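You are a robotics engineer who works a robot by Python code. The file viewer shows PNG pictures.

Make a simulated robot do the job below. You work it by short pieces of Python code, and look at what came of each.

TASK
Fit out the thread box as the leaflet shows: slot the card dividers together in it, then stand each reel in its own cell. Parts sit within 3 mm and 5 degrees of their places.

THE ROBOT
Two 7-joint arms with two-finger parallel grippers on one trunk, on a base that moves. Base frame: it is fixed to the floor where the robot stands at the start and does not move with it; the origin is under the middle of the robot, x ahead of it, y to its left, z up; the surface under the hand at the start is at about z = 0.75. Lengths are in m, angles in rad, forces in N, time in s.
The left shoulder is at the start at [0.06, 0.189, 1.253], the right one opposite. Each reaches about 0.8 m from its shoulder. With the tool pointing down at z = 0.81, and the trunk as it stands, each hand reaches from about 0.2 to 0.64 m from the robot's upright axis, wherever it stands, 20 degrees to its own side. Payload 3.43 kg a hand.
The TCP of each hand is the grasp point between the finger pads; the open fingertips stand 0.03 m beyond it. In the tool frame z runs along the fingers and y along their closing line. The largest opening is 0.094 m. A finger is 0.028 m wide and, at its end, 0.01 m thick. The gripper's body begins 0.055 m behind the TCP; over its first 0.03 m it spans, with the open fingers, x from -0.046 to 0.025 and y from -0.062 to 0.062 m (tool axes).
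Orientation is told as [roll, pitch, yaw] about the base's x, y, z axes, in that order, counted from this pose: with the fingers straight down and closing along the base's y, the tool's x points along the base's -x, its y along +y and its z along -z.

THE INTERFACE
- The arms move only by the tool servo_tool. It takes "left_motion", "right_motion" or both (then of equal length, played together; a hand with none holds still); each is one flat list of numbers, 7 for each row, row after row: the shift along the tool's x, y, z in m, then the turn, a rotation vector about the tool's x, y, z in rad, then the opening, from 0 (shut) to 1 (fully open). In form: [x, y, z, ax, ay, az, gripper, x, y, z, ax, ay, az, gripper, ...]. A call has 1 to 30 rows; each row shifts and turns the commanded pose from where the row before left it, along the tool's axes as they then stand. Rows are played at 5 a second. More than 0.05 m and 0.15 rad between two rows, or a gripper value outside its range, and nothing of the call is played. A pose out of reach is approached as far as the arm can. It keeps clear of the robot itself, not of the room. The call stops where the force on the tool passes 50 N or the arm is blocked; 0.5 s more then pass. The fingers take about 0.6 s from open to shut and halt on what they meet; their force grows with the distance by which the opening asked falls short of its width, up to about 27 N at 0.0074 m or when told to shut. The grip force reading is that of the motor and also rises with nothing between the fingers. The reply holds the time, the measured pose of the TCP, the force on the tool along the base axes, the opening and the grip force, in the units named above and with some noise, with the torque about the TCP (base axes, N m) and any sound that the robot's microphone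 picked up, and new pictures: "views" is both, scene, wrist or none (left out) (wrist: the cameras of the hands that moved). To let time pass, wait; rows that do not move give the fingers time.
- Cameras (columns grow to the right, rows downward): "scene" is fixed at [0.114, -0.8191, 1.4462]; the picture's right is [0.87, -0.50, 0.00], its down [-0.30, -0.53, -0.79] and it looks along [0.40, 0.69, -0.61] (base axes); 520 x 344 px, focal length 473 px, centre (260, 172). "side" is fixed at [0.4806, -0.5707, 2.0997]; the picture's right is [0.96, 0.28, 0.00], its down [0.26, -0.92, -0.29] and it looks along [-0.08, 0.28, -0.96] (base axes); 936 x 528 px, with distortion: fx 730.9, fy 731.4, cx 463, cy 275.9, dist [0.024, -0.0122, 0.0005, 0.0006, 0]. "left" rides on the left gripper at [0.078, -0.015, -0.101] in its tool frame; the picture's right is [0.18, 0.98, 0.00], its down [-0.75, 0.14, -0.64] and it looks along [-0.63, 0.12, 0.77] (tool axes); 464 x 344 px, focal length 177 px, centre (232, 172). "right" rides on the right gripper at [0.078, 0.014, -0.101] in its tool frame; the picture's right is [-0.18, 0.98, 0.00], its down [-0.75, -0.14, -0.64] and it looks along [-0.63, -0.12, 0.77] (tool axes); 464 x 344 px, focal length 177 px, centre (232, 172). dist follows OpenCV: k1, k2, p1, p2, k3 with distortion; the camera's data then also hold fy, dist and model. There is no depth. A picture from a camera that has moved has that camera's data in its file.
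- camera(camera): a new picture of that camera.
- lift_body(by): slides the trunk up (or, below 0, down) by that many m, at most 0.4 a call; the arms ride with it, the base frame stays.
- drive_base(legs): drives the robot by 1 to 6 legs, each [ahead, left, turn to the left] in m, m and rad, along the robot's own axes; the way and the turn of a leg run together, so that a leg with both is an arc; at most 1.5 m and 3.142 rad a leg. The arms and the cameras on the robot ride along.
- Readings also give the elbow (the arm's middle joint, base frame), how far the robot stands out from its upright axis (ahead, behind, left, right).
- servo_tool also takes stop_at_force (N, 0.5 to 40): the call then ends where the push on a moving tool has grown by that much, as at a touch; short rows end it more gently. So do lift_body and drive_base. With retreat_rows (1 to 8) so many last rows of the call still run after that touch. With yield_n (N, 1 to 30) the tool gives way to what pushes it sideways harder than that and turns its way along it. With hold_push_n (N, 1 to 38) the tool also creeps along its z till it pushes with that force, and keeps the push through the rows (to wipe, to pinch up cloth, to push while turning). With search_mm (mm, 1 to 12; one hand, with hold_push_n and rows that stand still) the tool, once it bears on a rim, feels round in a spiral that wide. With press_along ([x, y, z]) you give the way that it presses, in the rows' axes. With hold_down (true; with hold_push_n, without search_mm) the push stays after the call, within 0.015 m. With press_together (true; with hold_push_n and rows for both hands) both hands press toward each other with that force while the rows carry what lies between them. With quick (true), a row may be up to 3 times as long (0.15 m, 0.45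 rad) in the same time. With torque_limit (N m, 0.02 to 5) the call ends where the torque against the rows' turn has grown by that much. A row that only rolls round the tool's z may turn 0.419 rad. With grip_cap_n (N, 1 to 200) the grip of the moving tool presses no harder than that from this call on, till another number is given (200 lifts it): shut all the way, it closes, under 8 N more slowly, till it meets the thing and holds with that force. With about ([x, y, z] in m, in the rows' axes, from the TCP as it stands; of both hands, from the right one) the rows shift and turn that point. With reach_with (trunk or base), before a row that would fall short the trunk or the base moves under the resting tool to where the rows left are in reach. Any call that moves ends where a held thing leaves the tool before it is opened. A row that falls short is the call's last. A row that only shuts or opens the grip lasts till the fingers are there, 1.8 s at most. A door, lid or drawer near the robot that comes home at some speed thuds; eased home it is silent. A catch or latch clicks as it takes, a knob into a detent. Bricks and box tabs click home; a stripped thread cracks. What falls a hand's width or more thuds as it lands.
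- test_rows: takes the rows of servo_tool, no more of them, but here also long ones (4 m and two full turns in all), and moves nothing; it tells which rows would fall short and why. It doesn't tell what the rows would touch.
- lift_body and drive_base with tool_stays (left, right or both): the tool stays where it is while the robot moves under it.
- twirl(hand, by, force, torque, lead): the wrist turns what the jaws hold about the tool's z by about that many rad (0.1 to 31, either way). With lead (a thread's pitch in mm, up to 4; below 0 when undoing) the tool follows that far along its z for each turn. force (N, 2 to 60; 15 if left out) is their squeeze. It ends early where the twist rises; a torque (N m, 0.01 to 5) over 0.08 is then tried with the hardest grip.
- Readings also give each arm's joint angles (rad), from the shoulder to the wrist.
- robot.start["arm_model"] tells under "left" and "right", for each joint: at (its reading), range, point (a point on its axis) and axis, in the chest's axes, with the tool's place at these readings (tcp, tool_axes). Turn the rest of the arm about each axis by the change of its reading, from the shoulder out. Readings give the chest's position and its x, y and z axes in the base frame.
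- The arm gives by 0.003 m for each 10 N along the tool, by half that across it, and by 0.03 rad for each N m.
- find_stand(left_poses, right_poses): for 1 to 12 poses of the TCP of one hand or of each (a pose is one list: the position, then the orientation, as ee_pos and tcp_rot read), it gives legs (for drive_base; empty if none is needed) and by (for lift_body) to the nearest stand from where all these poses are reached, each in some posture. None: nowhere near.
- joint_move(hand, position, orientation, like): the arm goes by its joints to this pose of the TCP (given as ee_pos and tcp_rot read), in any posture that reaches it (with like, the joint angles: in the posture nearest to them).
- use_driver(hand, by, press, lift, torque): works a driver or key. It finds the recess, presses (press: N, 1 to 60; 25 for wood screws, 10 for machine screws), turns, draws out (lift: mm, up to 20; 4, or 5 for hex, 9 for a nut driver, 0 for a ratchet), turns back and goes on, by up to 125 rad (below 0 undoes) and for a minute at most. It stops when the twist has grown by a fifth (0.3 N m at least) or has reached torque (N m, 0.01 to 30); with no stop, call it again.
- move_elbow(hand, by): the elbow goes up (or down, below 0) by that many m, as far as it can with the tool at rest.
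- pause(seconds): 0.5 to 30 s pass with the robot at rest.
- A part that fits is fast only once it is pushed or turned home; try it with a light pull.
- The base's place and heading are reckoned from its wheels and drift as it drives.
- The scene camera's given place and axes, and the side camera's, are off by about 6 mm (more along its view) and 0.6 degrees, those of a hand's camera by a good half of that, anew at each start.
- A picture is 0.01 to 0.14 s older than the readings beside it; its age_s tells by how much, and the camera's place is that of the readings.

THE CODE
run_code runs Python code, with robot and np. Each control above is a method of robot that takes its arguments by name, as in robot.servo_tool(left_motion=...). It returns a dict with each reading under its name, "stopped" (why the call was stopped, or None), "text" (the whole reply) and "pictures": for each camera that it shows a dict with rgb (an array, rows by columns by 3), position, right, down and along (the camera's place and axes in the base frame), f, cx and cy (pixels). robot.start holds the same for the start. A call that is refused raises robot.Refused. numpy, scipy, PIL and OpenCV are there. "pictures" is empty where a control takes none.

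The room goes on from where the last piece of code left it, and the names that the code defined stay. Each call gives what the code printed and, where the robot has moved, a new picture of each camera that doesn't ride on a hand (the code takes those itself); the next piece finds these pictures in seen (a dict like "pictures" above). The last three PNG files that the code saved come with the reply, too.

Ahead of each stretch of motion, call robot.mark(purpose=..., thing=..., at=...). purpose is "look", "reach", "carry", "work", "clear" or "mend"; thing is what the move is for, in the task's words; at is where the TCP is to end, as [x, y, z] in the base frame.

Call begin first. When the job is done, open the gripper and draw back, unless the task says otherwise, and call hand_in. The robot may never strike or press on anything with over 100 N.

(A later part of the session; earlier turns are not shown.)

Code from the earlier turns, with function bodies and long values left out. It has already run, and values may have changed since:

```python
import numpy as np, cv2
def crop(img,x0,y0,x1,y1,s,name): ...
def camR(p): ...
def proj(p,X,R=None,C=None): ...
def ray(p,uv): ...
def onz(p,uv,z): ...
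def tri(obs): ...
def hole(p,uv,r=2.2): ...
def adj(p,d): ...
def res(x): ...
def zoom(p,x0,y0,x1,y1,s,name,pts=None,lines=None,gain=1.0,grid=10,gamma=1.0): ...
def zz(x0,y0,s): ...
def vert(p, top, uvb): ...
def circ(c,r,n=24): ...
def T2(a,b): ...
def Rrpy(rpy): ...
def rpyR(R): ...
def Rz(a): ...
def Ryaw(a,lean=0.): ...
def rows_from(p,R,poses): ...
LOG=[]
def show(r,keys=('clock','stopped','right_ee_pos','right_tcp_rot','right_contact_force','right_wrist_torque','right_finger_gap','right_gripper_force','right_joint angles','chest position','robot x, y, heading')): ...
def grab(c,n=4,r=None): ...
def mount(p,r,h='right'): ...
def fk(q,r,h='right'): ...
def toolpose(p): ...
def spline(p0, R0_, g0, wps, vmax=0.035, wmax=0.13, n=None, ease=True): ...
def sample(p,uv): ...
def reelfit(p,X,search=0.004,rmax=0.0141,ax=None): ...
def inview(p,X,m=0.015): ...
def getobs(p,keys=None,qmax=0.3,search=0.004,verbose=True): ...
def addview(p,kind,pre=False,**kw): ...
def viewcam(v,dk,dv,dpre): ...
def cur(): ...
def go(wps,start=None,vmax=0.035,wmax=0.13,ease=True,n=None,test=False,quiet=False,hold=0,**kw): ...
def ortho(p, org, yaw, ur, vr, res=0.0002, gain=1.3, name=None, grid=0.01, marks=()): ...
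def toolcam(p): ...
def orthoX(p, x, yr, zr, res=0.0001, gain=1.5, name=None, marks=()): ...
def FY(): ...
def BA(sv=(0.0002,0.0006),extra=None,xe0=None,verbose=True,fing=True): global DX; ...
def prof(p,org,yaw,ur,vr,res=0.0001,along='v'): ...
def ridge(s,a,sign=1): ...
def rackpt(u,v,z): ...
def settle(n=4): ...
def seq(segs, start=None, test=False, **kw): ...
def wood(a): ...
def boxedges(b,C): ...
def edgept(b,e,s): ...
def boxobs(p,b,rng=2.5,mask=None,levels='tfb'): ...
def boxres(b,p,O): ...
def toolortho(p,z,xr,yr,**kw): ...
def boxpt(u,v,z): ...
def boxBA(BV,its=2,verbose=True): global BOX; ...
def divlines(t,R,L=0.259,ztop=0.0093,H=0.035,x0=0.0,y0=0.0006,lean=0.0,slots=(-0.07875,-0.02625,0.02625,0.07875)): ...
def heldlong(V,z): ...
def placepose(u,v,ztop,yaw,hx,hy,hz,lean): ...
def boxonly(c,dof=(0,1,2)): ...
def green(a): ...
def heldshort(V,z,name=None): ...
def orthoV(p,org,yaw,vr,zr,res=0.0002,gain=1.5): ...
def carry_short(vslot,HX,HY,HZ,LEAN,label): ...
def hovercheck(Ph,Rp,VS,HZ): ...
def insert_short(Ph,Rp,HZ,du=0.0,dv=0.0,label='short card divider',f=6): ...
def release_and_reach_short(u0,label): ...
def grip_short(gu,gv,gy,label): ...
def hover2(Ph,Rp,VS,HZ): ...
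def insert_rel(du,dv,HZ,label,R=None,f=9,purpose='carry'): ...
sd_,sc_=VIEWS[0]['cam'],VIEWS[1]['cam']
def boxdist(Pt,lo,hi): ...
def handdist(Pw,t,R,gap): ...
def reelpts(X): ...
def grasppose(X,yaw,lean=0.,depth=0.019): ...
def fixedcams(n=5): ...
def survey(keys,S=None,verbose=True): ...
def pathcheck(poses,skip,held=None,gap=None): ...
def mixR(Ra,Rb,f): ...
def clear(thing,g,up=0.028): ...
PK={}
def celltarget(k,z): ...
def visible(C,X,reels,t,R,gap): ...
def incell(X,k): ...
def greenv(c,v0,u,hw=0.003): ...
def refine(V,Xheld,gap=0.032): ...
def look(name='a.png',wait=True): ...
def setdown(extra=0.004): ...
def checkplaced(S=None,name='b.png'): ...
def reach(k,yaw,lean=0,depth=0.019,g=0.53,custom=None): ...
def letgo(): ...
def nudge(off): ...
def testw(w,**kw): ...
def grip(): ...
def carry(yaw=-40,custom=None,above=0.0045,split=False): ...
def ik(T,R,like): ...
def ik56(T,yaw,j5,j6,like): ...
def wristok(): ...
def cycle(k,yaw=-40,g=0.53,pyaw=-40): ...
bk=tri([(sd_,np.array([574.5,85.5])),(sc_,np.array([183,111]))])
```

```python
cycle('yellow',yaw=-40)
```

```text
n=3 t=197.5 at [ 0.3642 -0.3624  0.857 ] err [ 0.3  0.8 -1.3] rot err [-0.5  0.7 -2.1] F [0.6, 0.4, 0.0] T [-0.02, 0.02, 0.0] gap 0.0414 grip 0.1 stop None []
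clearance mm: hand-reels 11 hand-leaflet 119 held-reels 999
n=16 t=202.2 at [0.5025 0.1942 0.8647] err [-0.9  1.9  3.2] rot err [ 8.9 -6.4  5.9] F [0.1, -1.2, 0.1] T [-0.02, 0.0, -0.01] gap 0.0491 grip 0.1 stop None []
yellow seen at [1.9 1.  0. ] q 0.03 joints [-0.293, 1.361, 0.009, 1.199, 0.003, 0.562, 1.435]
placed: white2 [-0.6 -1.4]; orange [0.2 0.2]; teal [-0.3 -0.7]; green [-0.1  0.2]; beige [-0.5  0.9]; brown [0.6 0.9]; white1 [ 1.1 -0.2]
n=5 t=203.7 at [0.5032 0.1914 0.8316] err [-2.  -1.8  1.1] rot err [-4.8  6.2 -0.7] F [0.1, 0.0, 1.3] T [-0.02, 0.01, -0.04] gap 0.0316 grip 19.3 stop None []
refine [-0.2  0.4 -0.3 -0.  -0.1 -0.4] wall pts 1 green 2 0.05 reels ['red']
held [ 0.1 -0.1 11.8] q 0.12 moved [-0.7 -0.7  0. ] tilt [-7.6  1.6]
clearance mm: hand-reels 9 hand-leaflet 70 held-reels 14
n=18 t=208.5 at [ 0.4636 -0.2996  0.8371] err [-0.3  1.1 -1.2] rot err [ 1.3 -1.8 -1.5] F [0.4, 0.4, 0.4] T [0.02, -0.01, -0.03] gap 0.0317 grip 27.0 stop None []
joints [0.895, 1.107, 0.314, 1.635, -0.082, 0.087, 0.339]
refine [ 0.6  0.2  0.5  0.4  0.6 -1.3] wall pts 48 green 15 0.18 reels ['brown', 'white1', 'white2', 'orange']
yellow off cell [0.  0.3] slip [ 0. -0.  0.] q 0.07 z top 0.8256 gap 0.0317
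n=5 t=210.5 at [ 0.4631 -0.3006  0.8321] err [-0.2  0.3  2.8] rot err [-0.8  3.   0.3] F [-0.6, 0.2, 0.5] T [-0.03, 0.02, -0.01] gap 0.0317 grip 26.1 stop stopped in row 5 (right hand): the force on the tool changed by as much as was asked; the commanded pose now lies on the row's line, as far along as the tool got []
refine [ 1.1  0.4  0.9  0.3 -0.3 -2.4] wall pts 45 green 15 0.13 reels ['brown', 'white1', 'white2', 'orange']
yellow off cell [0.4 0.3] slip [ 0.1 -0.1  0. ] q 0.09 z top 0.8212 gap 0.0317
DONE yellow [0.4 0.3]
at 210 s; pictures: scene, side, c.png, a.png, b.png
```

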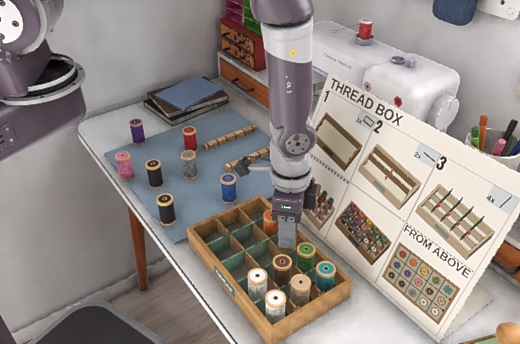

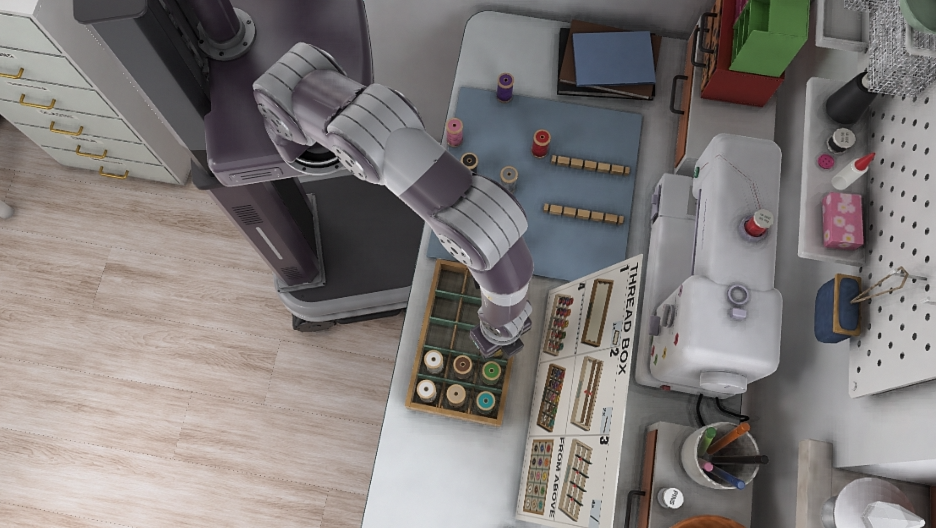

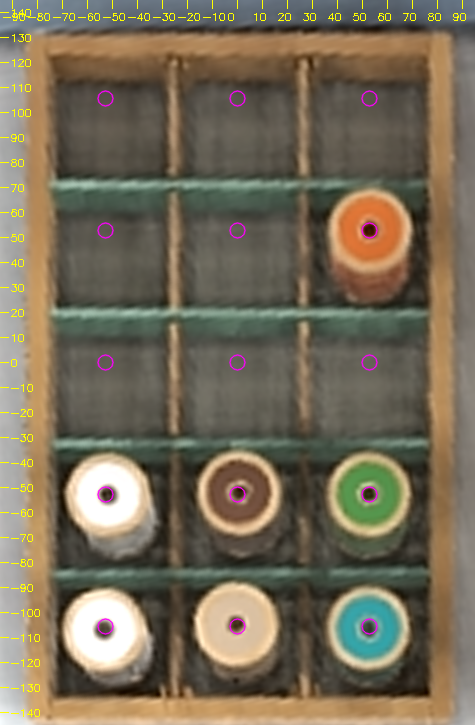

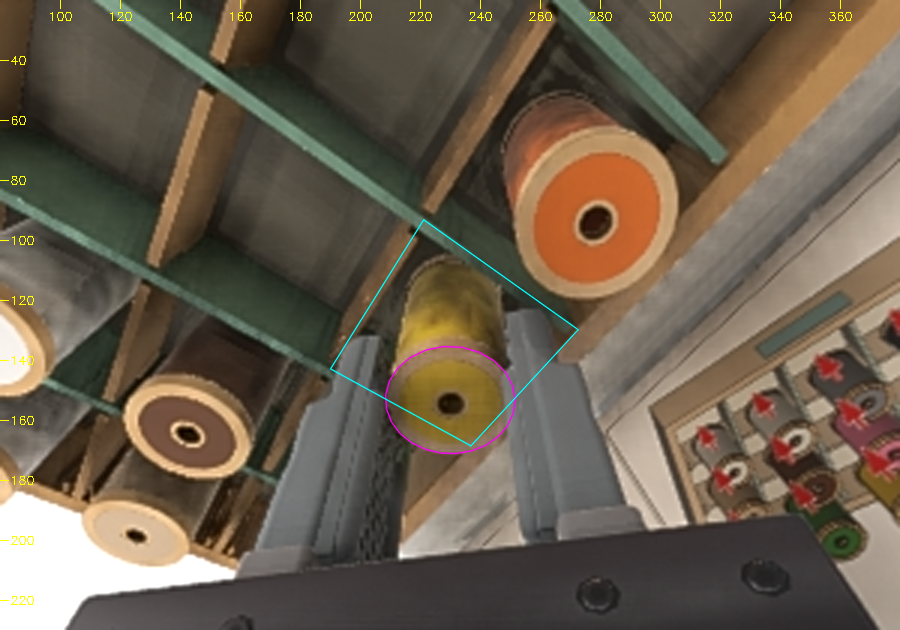

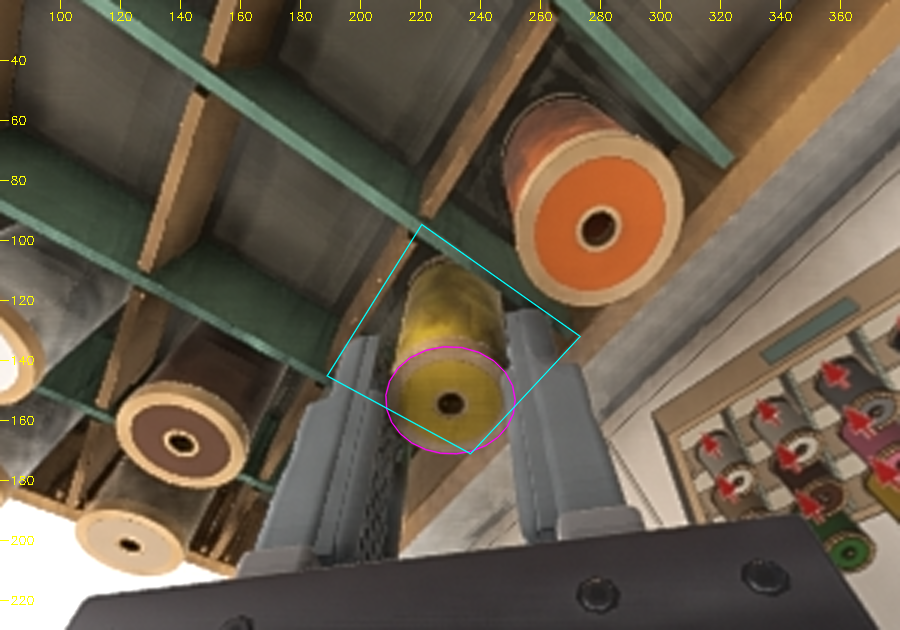

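```python
cycle('pink',yaw=-50)
```

```text
n=3 t=211.8 at [ 0.4644 -0.2994  0.8578] err [ 1.3  1.2 -0.3] rot err [1.8 0.5 0.3] F [-0.4, -0.4, 0.1] T [-0.02, 0.0, -0.02] gap 0.0414 grip 0.1 stop None []
clearance mm: hand-reels 12 hand-leaflet 78 held-reels 999
n=12 t=216.2 at [0.2694 0.0899 0.8614] err [ 0.9 -1.3 -0.1] rot err [-0.7 -2.6 -2.1] F [0.0, 0.0, 0.0] T [-0.01, 0.03, -0.02] gap 0.0496 grip 0.1 stop None []
pink seen at [ 1.2 -0.2  0. ] q 0.02 joints [-0.609, 0.78, 0.696, 1.813, 0.023, -0.15, 1.915]
placed: white2 [-0.6 -1.4]; orange [0.2 0.2]; teal [-0.3 -0.7]; green [-0.1  0.2]; beige [-0.6  0.9]; brown [0.6 0.9]; white1 [ 1.  -0.2]; yellow [0.2 0.9]
n=5 t=218.0 at [0.2676 0.0908 0.8307] err [-2.  -0.1  0.2] rot err [ 0.6 -2.8 -2.2] F [1.0, -0.6, 0.4] T [0.0, 0.01, -0.02] gap 0.0313 grip 25.9 stop None []
refine [0. 0. 0. 0. 0. 0.] wall pts 0 green 0  reels []
held [ 0.7  0.2 11.2] q 0.07 moved [-1.3  0.1  0. ] tilt [ 2.6 -1.4]
clearance mm: hand-reels 8 hand-leaflet 119 held-reels 19
n=16 t=222.3 at [ 0.4152 -0.3055  0.8391] err [3.7 0.3 1.4] rot err [1.5 4.4 5.3] F [-0.4, 0.3, 0.5] T [-0.02, -0.03, -0.01] gap 0.0313 grip 26.4 stop None []
joints [0.981, 0.988, 0.532, 1.646, -0.051, -0.024, 0.218]
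refine [-0.4  0.4  0.4 -0.   0.8 -2.2] wall pts 56 green 14 0.17 reels ['white1', 'orange']
pink off cell [3.4 0.3] slip [ 0.2 -0.1  0. ] q 0.07 z top 0.8281 gap 0.0313
n=5 t=224.2 at [ 0.4117 -0.3059  0.8316] err [-0.   0.3  2.8] rot err [-0.8  0.7 -1.8] F [0.2, 1.0, 0.2] T [-0.01, 0.01, 0.01] gap 0.0313 grip 26.6 stop stopped in row 4 (right hand): the force on the tool changed by as much as was asked; the commanded pose now lies on the row's line, as far along as the tool got []
refine [-0.7  0.1  1.7  0.4  1.1 -0.5] wall pts 53 green 15 0.14 reels ['white1', 'orange']
pink off cell [-0.4  0. ] slip [ 0.2 -0.   0. ] q 0.07 z top 0.8222 gap 0.0313
DONE pink [-0.4  0. ]
at 224 s; pictures: scene, side, c.png, a.png, b.png
```

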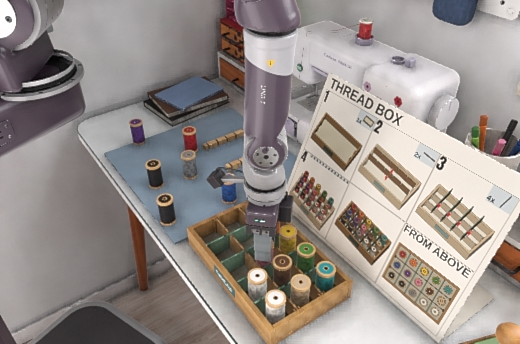

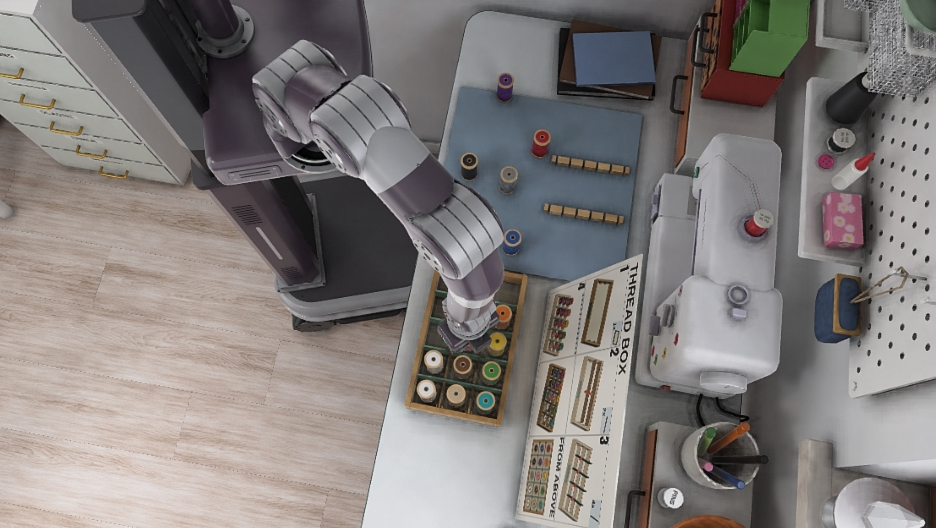

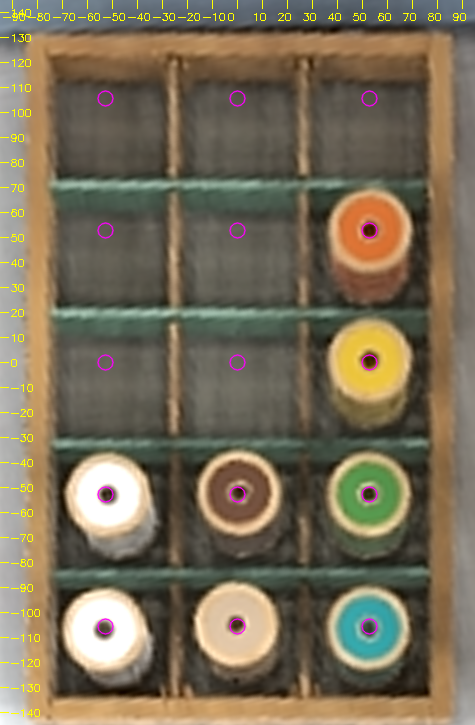

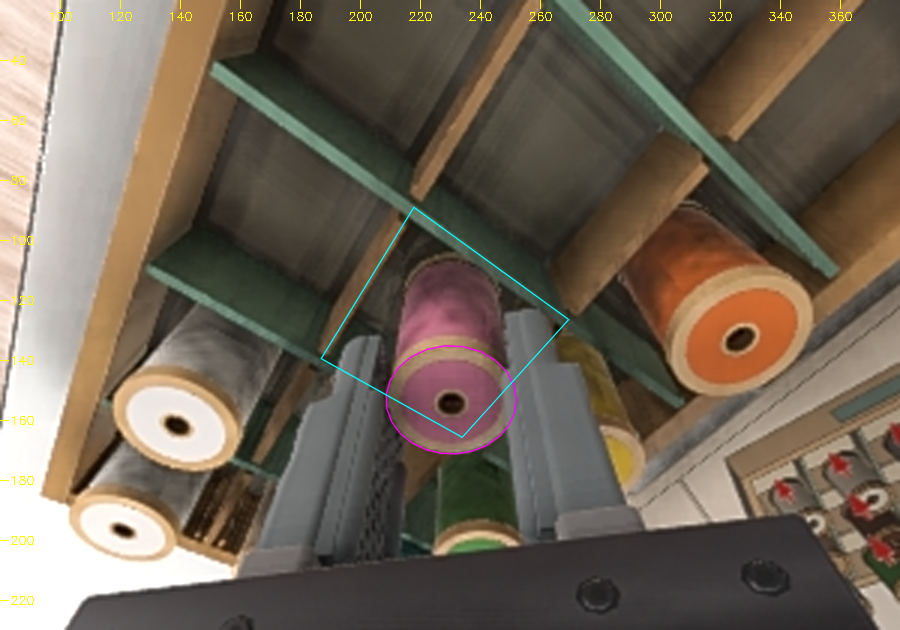

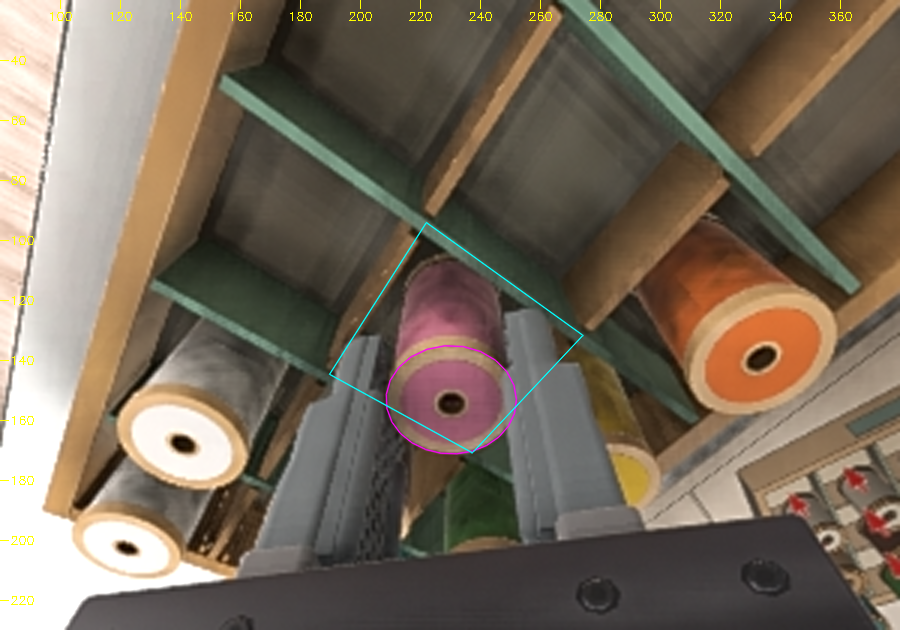

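```python
cycle('grey',yaw=-40)
```

```text
n=3 t=225.5 at [ 0.4116 -0.3052  0.8591] err [-0.1  0.7  1.5] rot err [-1.5 -1.4 -1. ] F [-0.5, 0.3, -0.1] T [0.0, 0.0, 0.03] gap 0.0414 grip 0.0 stop None []
clearance mm: hand-reels 12 hand-leaflet 125 held-reels 999
n=10 t=228.0 at [0.3968 0.0199 0.8629] err [-1.6 -0.6  1.4] rot err [-1.2 -2.1  2.7] F [0.9, -0.1, 0.8] T [-0.02, 0.02, 0.01] gap 0.05 grip 0.0 stop None []
grey seen at [ 1.5 -0.7  0. ] q 0.04 joints [-0.112, 0.922, 0.522, 1.765, 0.017, -0.066, 1.243]
placed: white2 [-0.6 -1.4]; orange [0.2 0.2]; teal [-0.3 -0.7]; green [-0.1  0.2]; beige [-0.5  0.9]; brown [0.6 0.9]; white1 [ 1.1 -0.2]; yellow [0.2 1. ]; pink [-0.3  0.1]
n=5 t=229.6 at [0.4002 0.0217 0.8304] err [ 0.3  1.9 -0.1] rot err [-1.9  2.1 -7.1] F [0.5, -0.5, 2.8] T [-0.04, -0.12, -0.01] gap 0.0315 grip 19.5 stop None []
refine [-0.4 -1.2 -0.8 -1.7  0.6 -0.4] wall pts 0 green 0  reels ['red', 'black1', 'black2']
held [ 1.   0.2 10.1] q 0.11 moved [0.6 0.6 0. ] tilt [-4.4 -0.3]
clearance mm: hand-reels 8 hand-leaflet 167 held-reels 19
n=14 t=232.9 at [ 0.3606 -0.3123  0.8356] err [ 1.4 -1.8 -1. ] rot err [ 5. -5.  4.] F [-0.4, -0.1, 0.0] T [0.02, 0.0, -0.02] gap 0.0312 grip 26.6 stop None []
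joints [1.103, 0.96, 0.614, 1.728, -0.01, -0.162, 0.056]
refine [-0.1 -0.3 -0.1  0.3  0.5 -2. ] wall pts 28 green 14 0.08 reels []
grey off cell [ 2.1 -3.3] slip [ 0.1 -0.1  0. ] q 0.07 z top 0.824 gap 0.0312
n=5 t=234.8 at [ 0.3583 -0.3105  0.8311] err [-0.8 -0.3  2.8] rot err [ 0.6  2.2 -2.2] F [-0.1, 0.2, 0.8] T [0.01, 0.0, -0.04] gap 0.0312 grip 26.3 stop stopped in row 5 (right hand): the force on the tool changed by as much as was asked; the commanded pose now lies on the row's line, as far along as the tool got []
refine [ 0.5  0.3  0.2  0.8  1.1 -0.1] wall pts 29 green 13 0.11 reels []
grey off cell [-0.2  0.3] slip [ 0.1 -0.2  0. ] q 0.08 z top 0.8211 gap 0.0312
DONE grey [-0.2  0.3]
at 235 s; pictures: scene, side, c.png, a.png, b.png
```

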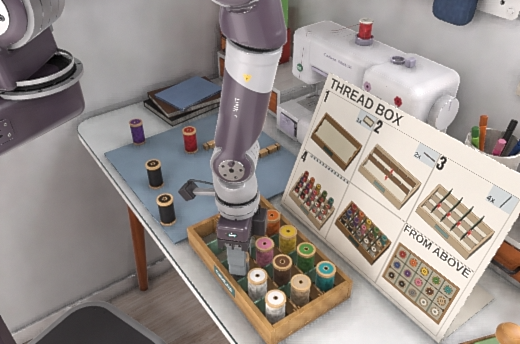

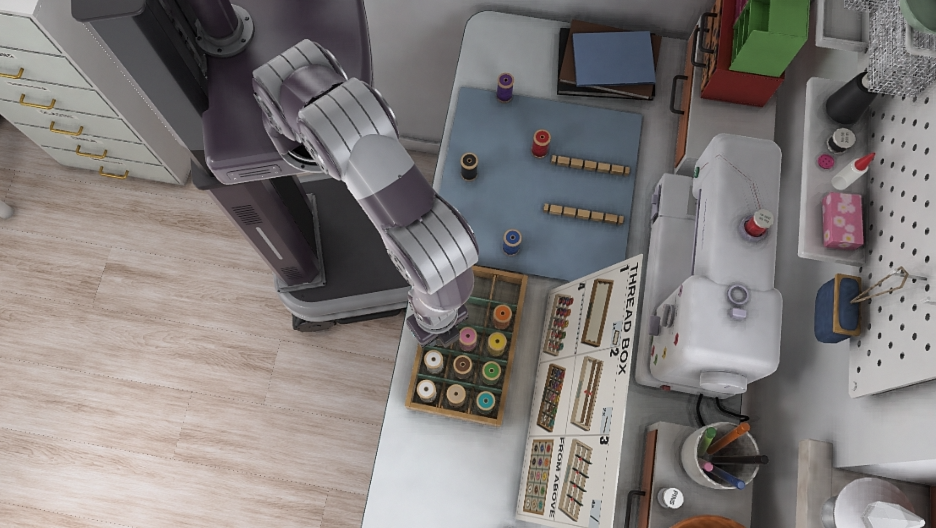

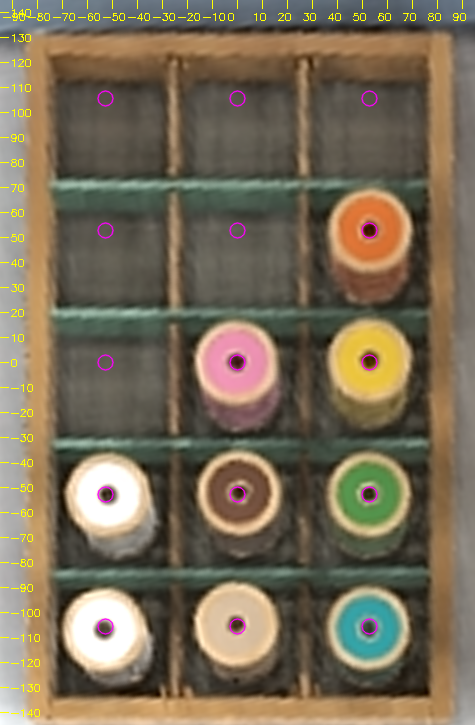

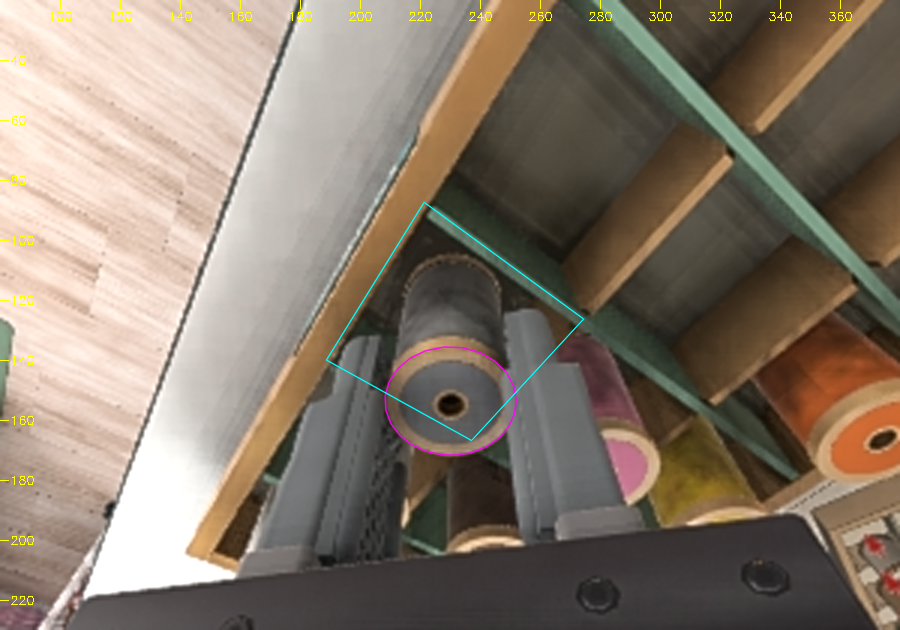

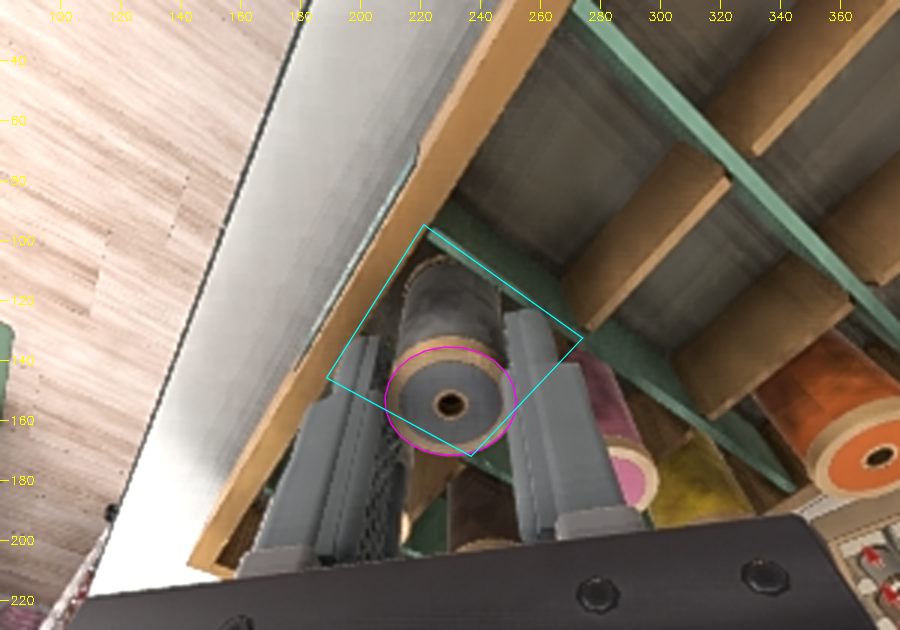

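```python
cycle('purple',yaw=-60)
```

```text
n=3 t=236.1 at [ 0.3587 -0.31    0.8577] err [0.5 0.5 0.6] rot err [ 0.2 -0.2 -1.1] F [-0.4, 1.1, -0.2] T [0.02, -0.04, -0.01] gap 0.0413 grip 0.1 stop None []
clearance mm: hand-reels 11 hand-leaflet 174 held-reels 999
n=14 t=240.0 at [0.3364 0.2166 0.859 ] err [-1.9  0.5 -2.5] rot err [-4.7  1.2  7.7] F [-0.1, -0.1, -1.3] T [-0.01, -0.02, 0.01] gap 0.0494 grip 0.0 stop None []
purple seen at [2.3 0.1 0. ] q 0.02 joints [-0.614, 1.082, 0.384, 1.395, -0.002, 0.284, 2.11]
placed: white2 [-0.6 -1.4]; orange [0.2 0.2]; teal [-0.3 -0.7]; green [-0.1  0.2]; beige [-0.5  0.9]; brown [0.6 0.9]; white1 [ 1.1 -0.2]; yellow [0.2 1. ]; pink [-0.3  0.1]; grey [-0.2  0.1]
n=5 t=241.7 at [0.3401 0.2156 0.8297] err [-0.5 -0.6 -0.8] rot err [-2.2  0.2 -5.9] F [0.1, 0.3, 0.4] T [0.03, -0.02, -0.04] gap 0.0314 grip 19.5 stop None []
refine [0. 0. 0. 0. 0. 0.] wall pts 0 green 0  reels []
held [ 1.6  0.2 10.2] q 0.05 moved [0.9 0.8 0. ] tilt [-1.3 -1.8]
clearance mm: hand-reels 7 hand-leaflet 117 held-reels 20
n=18 t=246.5 at [ 0.4094 -0.2515  0.8374] err [1.7 2.3 0.7] rot err [ 4.2  5.8 -1. ] F [0.2, 0.6, -0.9] T [-0.02, 0.02, -0.04] gap 0.0316 grip 26.4 stop None []
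joints [0.834, 0.979, 0.588, 1.691, 0.005, -0.115, 0.312]
refine [-0.1 -1.3  0.1 -0.7  0.5 -1.7] wall pts 70 green 8 0.13 reels ['grey']
purple off cell [1.6 0.7] slip [ 0.1 -0.   0. ] q 0.07 z top 0.827 gap 0.0316
n=5 t=248.4 at [ 0.4073 -0.2539  0.8319] err [-0.4 -1.4  3.8] rot err [-0.9 -2.3  2. ] F [-0.4, -0.3, 0.0] T [-0.02, 0.02, 0.01] gap 0.0316 grip 26.6 stop stopped in row 5 (right hand): the force on the tool changed by as much as was asked; the commanded pose now lies on the row's line, as far along as the tool got []
refine [ 0.2  0.1  0.4 -1.2  0.4 -2.8] wall pts 79 green 9 0.09 reels ['grey']
purple off cell [-0.1  0. ] slip [ 0.1 -0.1  0. ] q 0.07 z top 0.8222 gap 0.0316
DONE purple [-0.1  0. ]
at 248 s; pictures: scene, side, c.png, a.png, b.png
```

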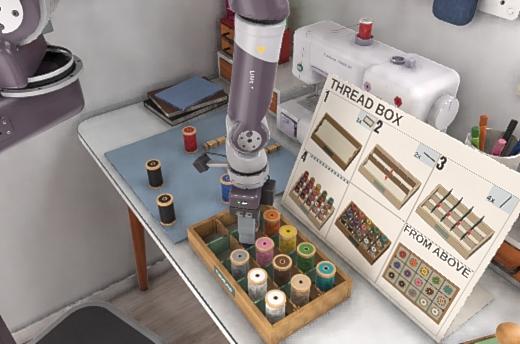

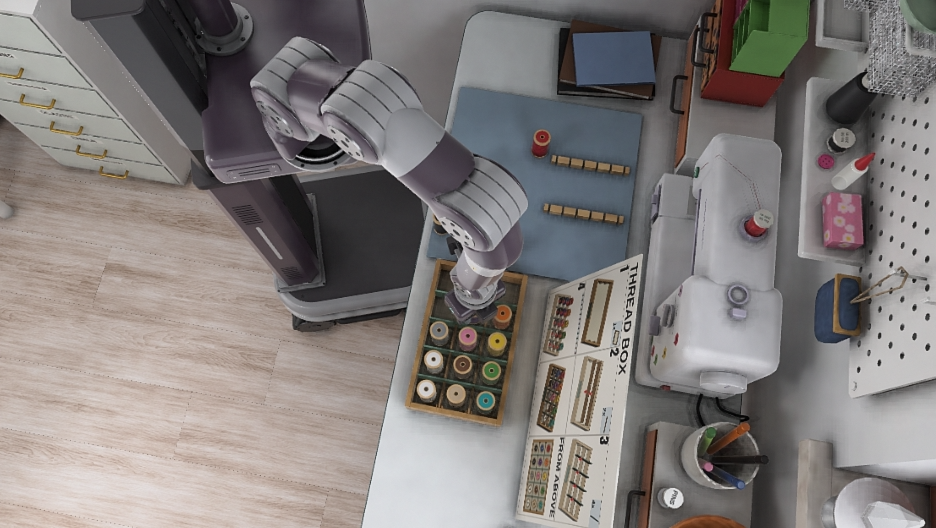

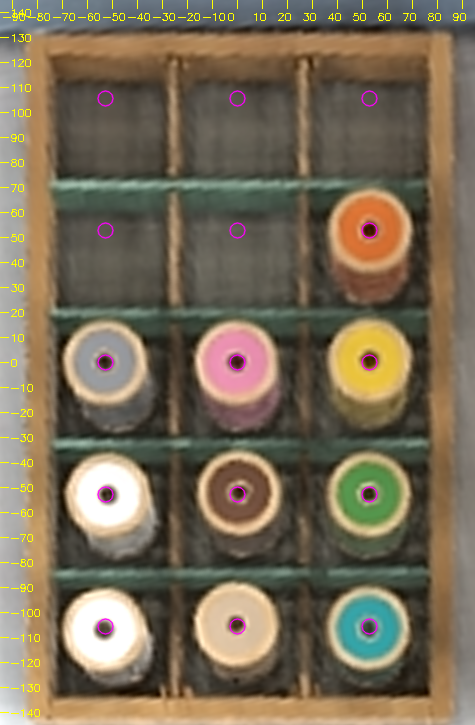

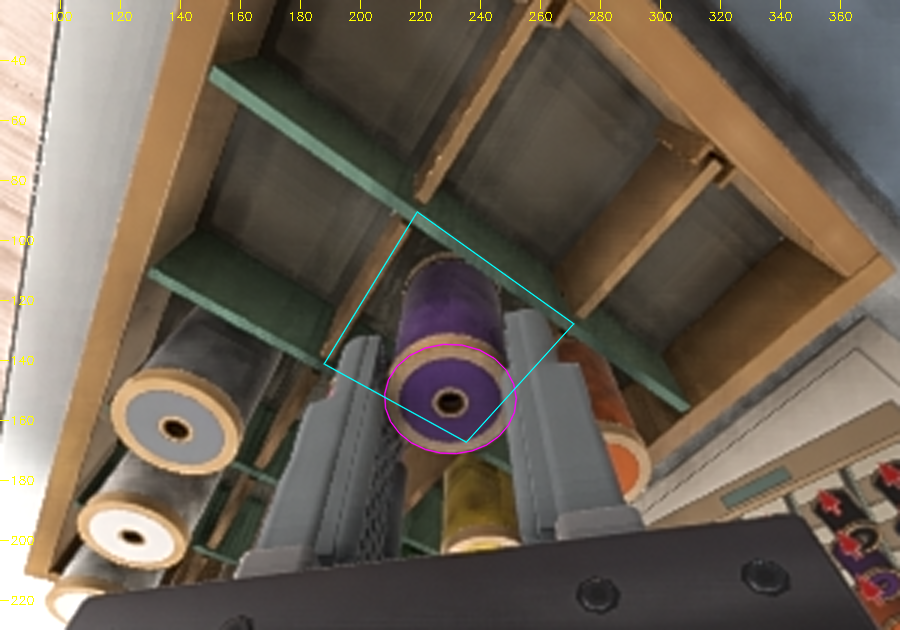

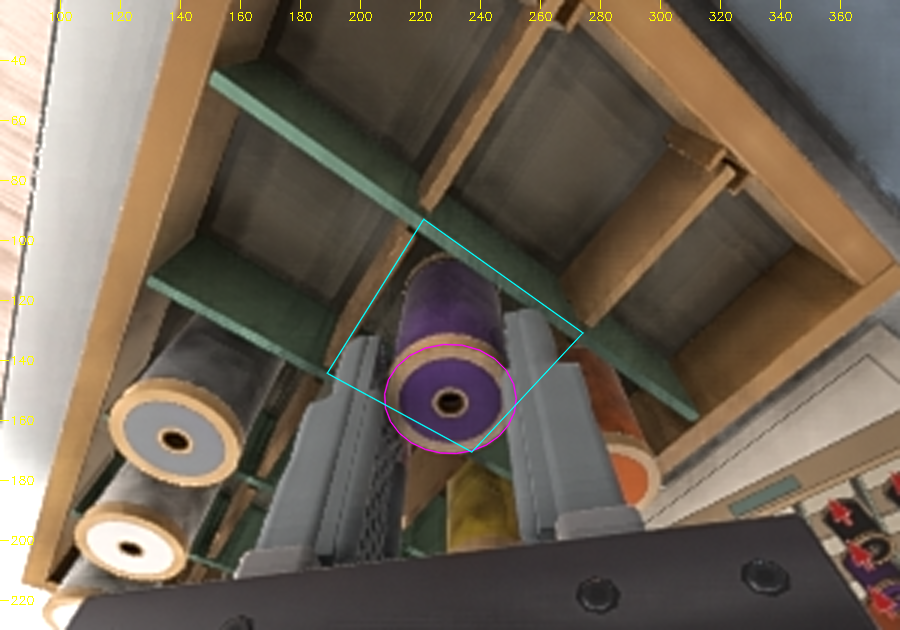

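```python
cycle('black1',yaw=-50)
```

```text
n=3 t=249.7 at [ 0.4071 -0.2543  0.8576] err [-0.2 -0.5 -0.3] rot err [-1.   1.3 -1.4] F [0.0, -0.1, 0.8] T [0.01, 0.02, 0.01] gap 0.0414 grip 0.0 stop None []
clearance mm: hand-reels 11 hand-leaflet 125 held-reels 999
n=9 t=252.0 at [0.317  0.0271 0.8625] err [-0.4 -0.   1. ] rot err [-0.4 -2.5  3.9] F [-1.2, 0.0, -0.1] T [-0.02, 0.0, 0.01] gap 0.0491 grip 0.2 stop None []
black1 seen at [0.4 0.1 0. ] q 0.04 joints [-0.309, 0.817, 0.693, 1.869, 0.007, -0.241, 1.625]
placed: white2 [-0.6 -1.4]; orange [0.2 0.2]; teal [-0.3 -0.7]; green [-0.1  0.2]; beige [-0.5  0.9]; brown [0.6 0.9]; white1 [ 1.1 -0.2]; yellow [0.2 0.9]; pink [-0.3  0.1]; grey [-0.2  0.1]; purple [ 0.1 -0.2]
n=5 t=253.7 at [0.3181 0.0273 0.8297] err [ 0.3  0.1 -0.8] rot err [-0.9 -0.7 -5.4] F [1.2, -0.5, -0.6] T [-0.04, 0.03, -0.01] gap 0.0318 grip 19.6 stop None []
refine [0. 0. 0. 0. 0. 0.] wall pts 0 green 0  reels []
held [-0.5  0.2 10.2] q 0.08 moved [ 1.  -0.3  0. ] tilt [-0.1 -1.1]
clearance mm: hand-reels 9 hand-leaflet 167 held-reels 20
n=13 t=256.8 at [ 0.355  -0.2563  0.8357] err [ 1.5  0.7 -1. ] rot err [1.8 0.1 5.3] F [-0.8, -0.8, -0.2] T [0.01, 0.0, 0.01] gap 0.0317 grip 26.3 stop None []
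joints [0.93, 0.888, 0.74, 1.773, -0.005, -0.262, 0.22]
refine [-0.3  0.3  0.1  0.2 -0.1 -1.3] wall pts 47 green 3 0.09 reels []
black1 off cell [1.4 0.7] slip [ 0.1 -0.1  0. ] q 0.06 z top 0.8256 gap 0.0317
n=5 t=258.8 at [ 0.3542 -0.2571  0.8314] err [0.5 0.1 3.3] rot err [0.2 0.4 1.1] F [0.5, -0.8, 0.2] T [-0.03, 0.01, -0.02] gap 0.0317 grip 26.9 stop stopped in row 5 (right hand): the force on the tool changed by as much as was asked; the commanded pose now lies on the row's line, as far along as the tool got []
refine [-0.6 -0.2 -0.4 -0.3  0.7 -1.6] wall pts 43 green 1 0.0 reels []
black1 off cell [ 0.1 -0.4] slip [ 0.1 -0.1  0. ] q 0.06 z top 0.8208 gap 0.0317
DONE black1 [ 0.1 -0.4]
at 259 s; pictures: scene, side, c.png, a.png, b.png
```

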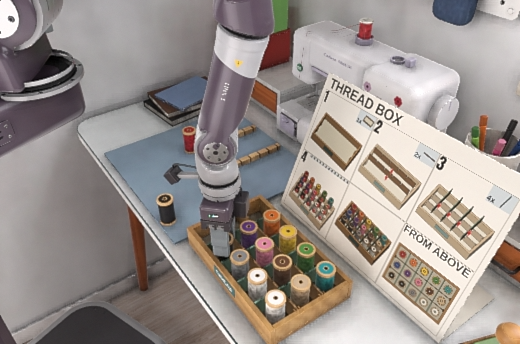

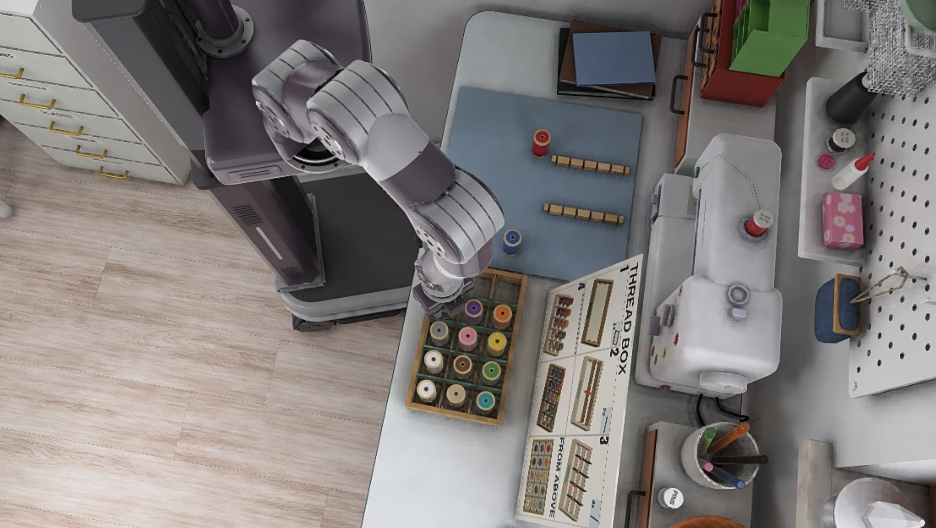

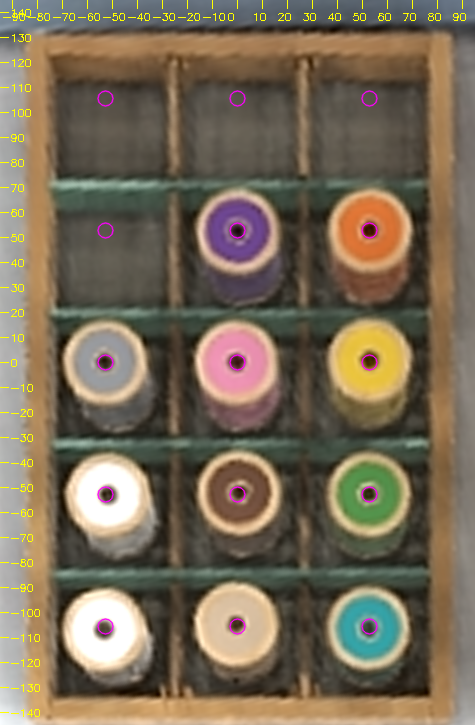

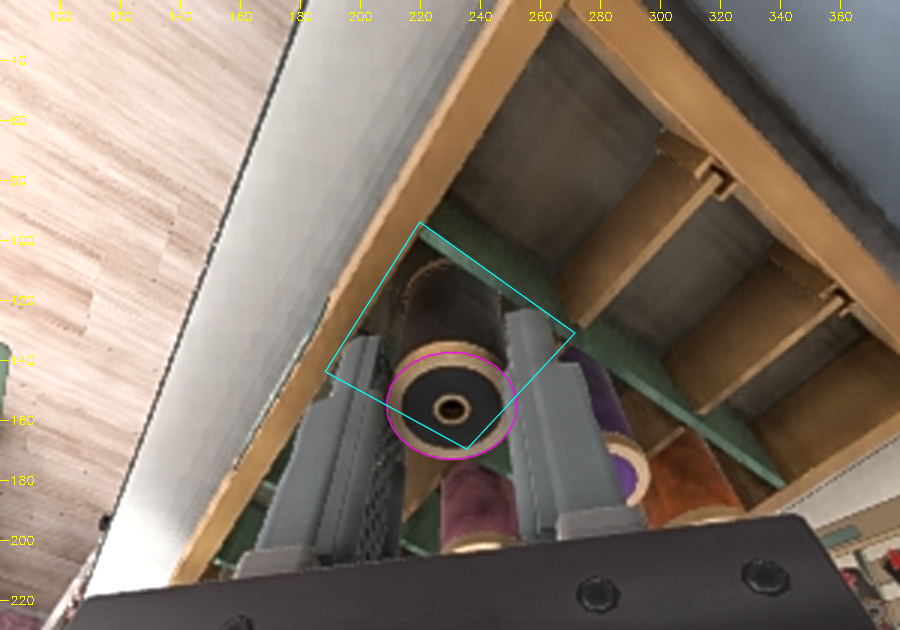

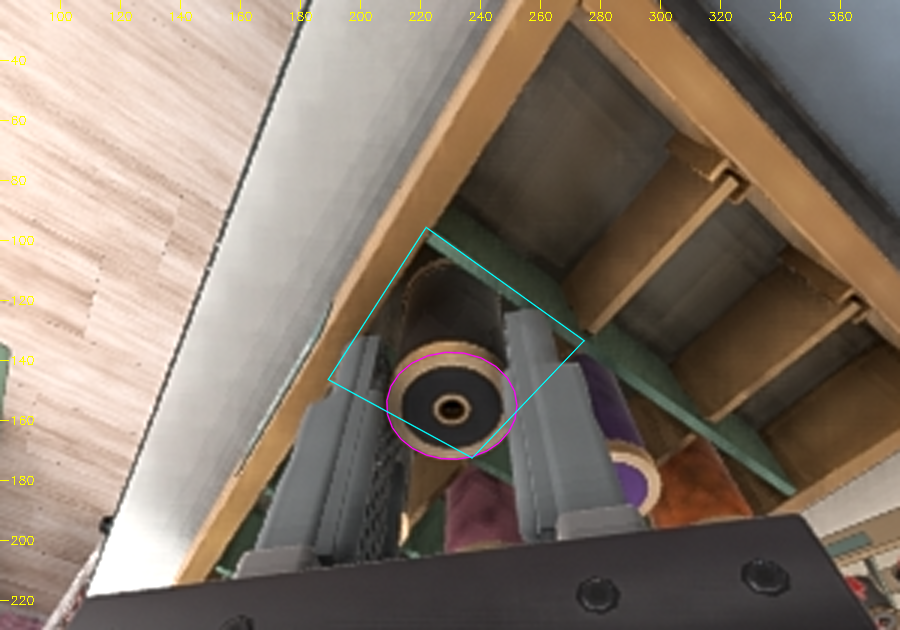

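```python
cycle('red',yaw=-40)
```

```text
n=3 t=260.1 at [ 0.3521 -0.2571  0.8575] err [-2.1 -0.   0.1] rot err [ 0.8 -0.4 -2.2] F [0.7, -0.3, 0.2] T [0.01, 0.0, -0.02] gap 0.0417 grip 0.1 stop None []
clearance mm: hand-reels 11 hand-leaflet 155 held-reels 999
n=11 t=263.2 at [0.4402 0.1126 0.8605] err [ 0.7 -1.6 -1. ] rot err [-0.3 -4.   0.3] F [-0.1, 0.0, -0.2] T [0.0, -0.01, 0.0] gap 0.0498 grip 0.0 stop None []
red seen at [0.5 0.4 0. ] q 0.04 joints [-0.25, 1.004, 0.464, 1.426, -0.012, 0.244, 1.412]
placed: white2 [-0.6 -1.4]; orange [0.2 0.2]; teal [-0.3 -0.7]; green [-0.1  0.2]; beige [-0.5  0.9]; brown [0.6 0.9]; white1 [ 1.1 -0.2]; yellow [0.2 0.9]; pink [-0.3  0.1]; grey [-0.2  0.1]; purple [ 0.1 -0.2]; black1 [-0.4 -0.5]
n=5 t=264.9 at [0.4412 0.1164 0.8316] err [1.2 1.7 1.1] rot err [-0.4  7.1 -1.4] F [0.0, -0.2, 0.5] T [0.01, 0.02, 0.03] gap 0.0319 grip 26.7 stop None []
refine [-1.   0.1  0.1 -0.1  0.4 -2.5] wall pts 30 green 0  reels []
held [-1.   0.1 12.2] q 0.07 moved [1.2 1.5 0. ] tilt [-5.2  5.4]
clearance mm: hand-reels 10 hand-leaflet 69 held-reels 20
n=13 t=268.7 at [ 0.4548 -0.197   0.839 ] err [ 0.8 -2.1  0.3] rot err [ 3.7 -5.1  0. ] F [0.5, 0.5, -0.2] T [0.0, 0.0, 0.01] gap 0.0319 grip 26.8 stop None []
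joints [0.618, 0.923, 0.644, 1.571, 0.014, 0.003, 0.518]
refine [-0.6  0.8  0.5 -1.6  0.2 -4.3] wall pts 49 green 7 0.12 reels ['purple', 'black1', 'grey']
red off cell [ 0.2 -1.2] slip [ 0.1 -0.   0. ] q 0.07 z top 0.8272 gap 0.0319
n=5 t=270.7 at [ 0.4534 -0.1939  0.8345] err [-1.   1.8  4.8] rot err [-4.4  1.4  0.1] F [0.2, -0.4, 0.9] T [0.07, 0.01, 0.0] gap 0.0319 grip 26.1 stop stopped in row 5 (right hand): the force on the tool changed by as much as was asked; the commanded pose now lies on the row's line, as far along as the tool got []
refine [-0.1  0.6 -0.3 -0.4 -1.4 -2.6] wall pts 43 green 6 0.08 reels ['purple', 'black1', 'grey']
red off cell [-0.4  1.6] slip [ 0.1 -0.   0. ] q 0.05 z top 0.822 gap 0.0319
DONE red [-0.4  1.6]
at 271 s; pictures: scene, side, c.png, a.png, b.png
```

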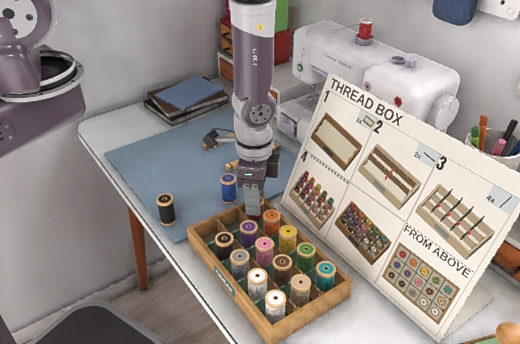

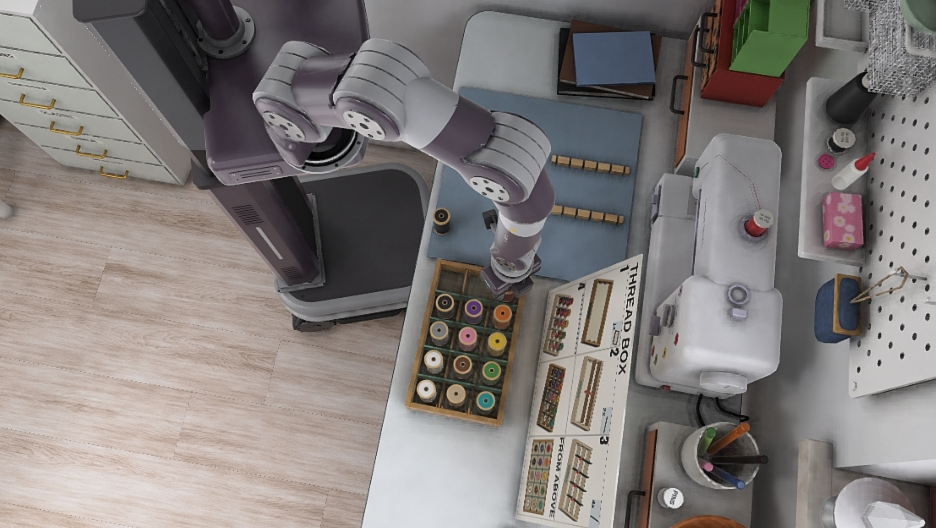

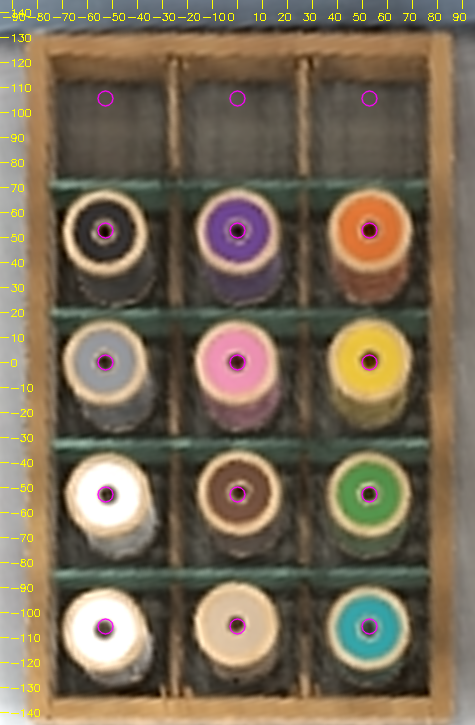

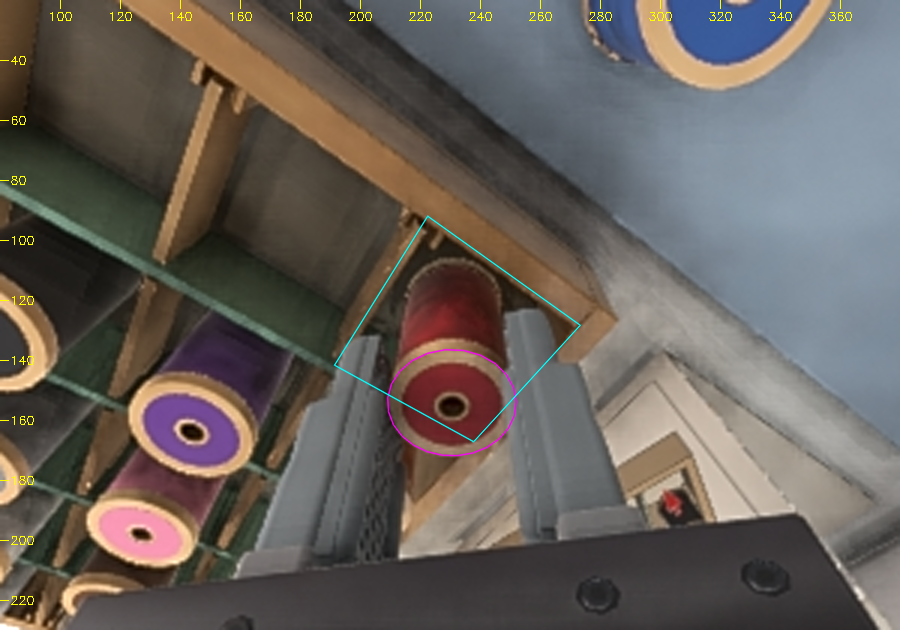

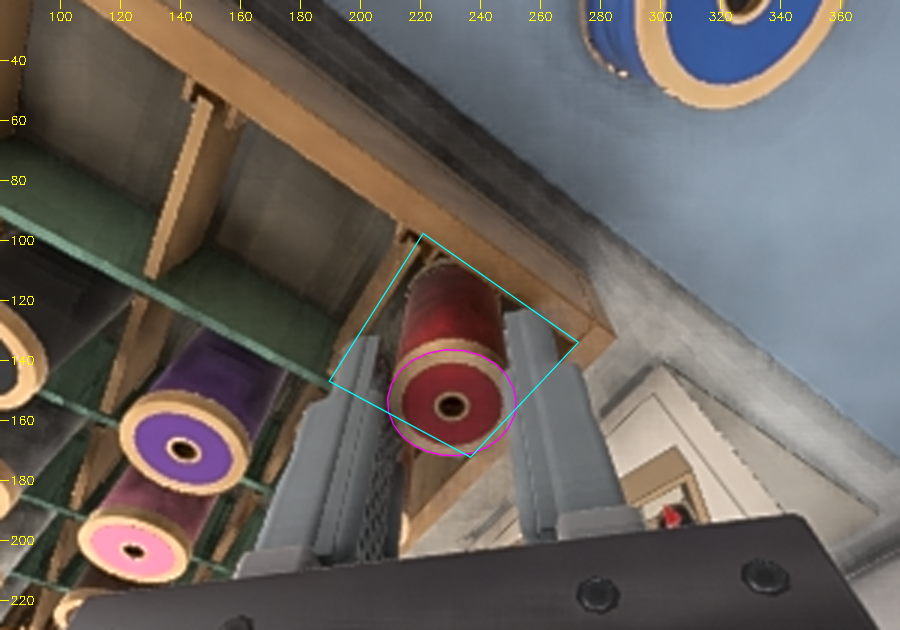

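```python
nudge(PK['off']+np.array([0,0.0001])); print(look('b.png',wait=False), LOG[-1]['stopped'] is not None)
```

```text
n=5 t=272.1 at [ 0.4547 -0.1958  0.8327] err [ 0.7 -0.2  3.2] rot err [ 4.2 -1.7 -0.3] F [0.0, 0.5, 0.1] T [0.01, 0.0, 0.02] gap 0.0319 grip 26.7 stop stopped in row 5 (right hand): the force on the tool changed by as much as was asked; the commanded pose now lies on the row's line, as far along as the tool got []
refine [-1.1  0.6  1.8 -1.   0.8 -1.9] wall pts 18 green 5 0.07 reels ['purple', 'black1', 'grey']
red off cell [-0.3 -0.3] slip [ 0.1 -0.   0. ] q 0.07 z top 0.8223 gap 0.0319
True True
at 272 s; pictures: scene, side, b.png
```

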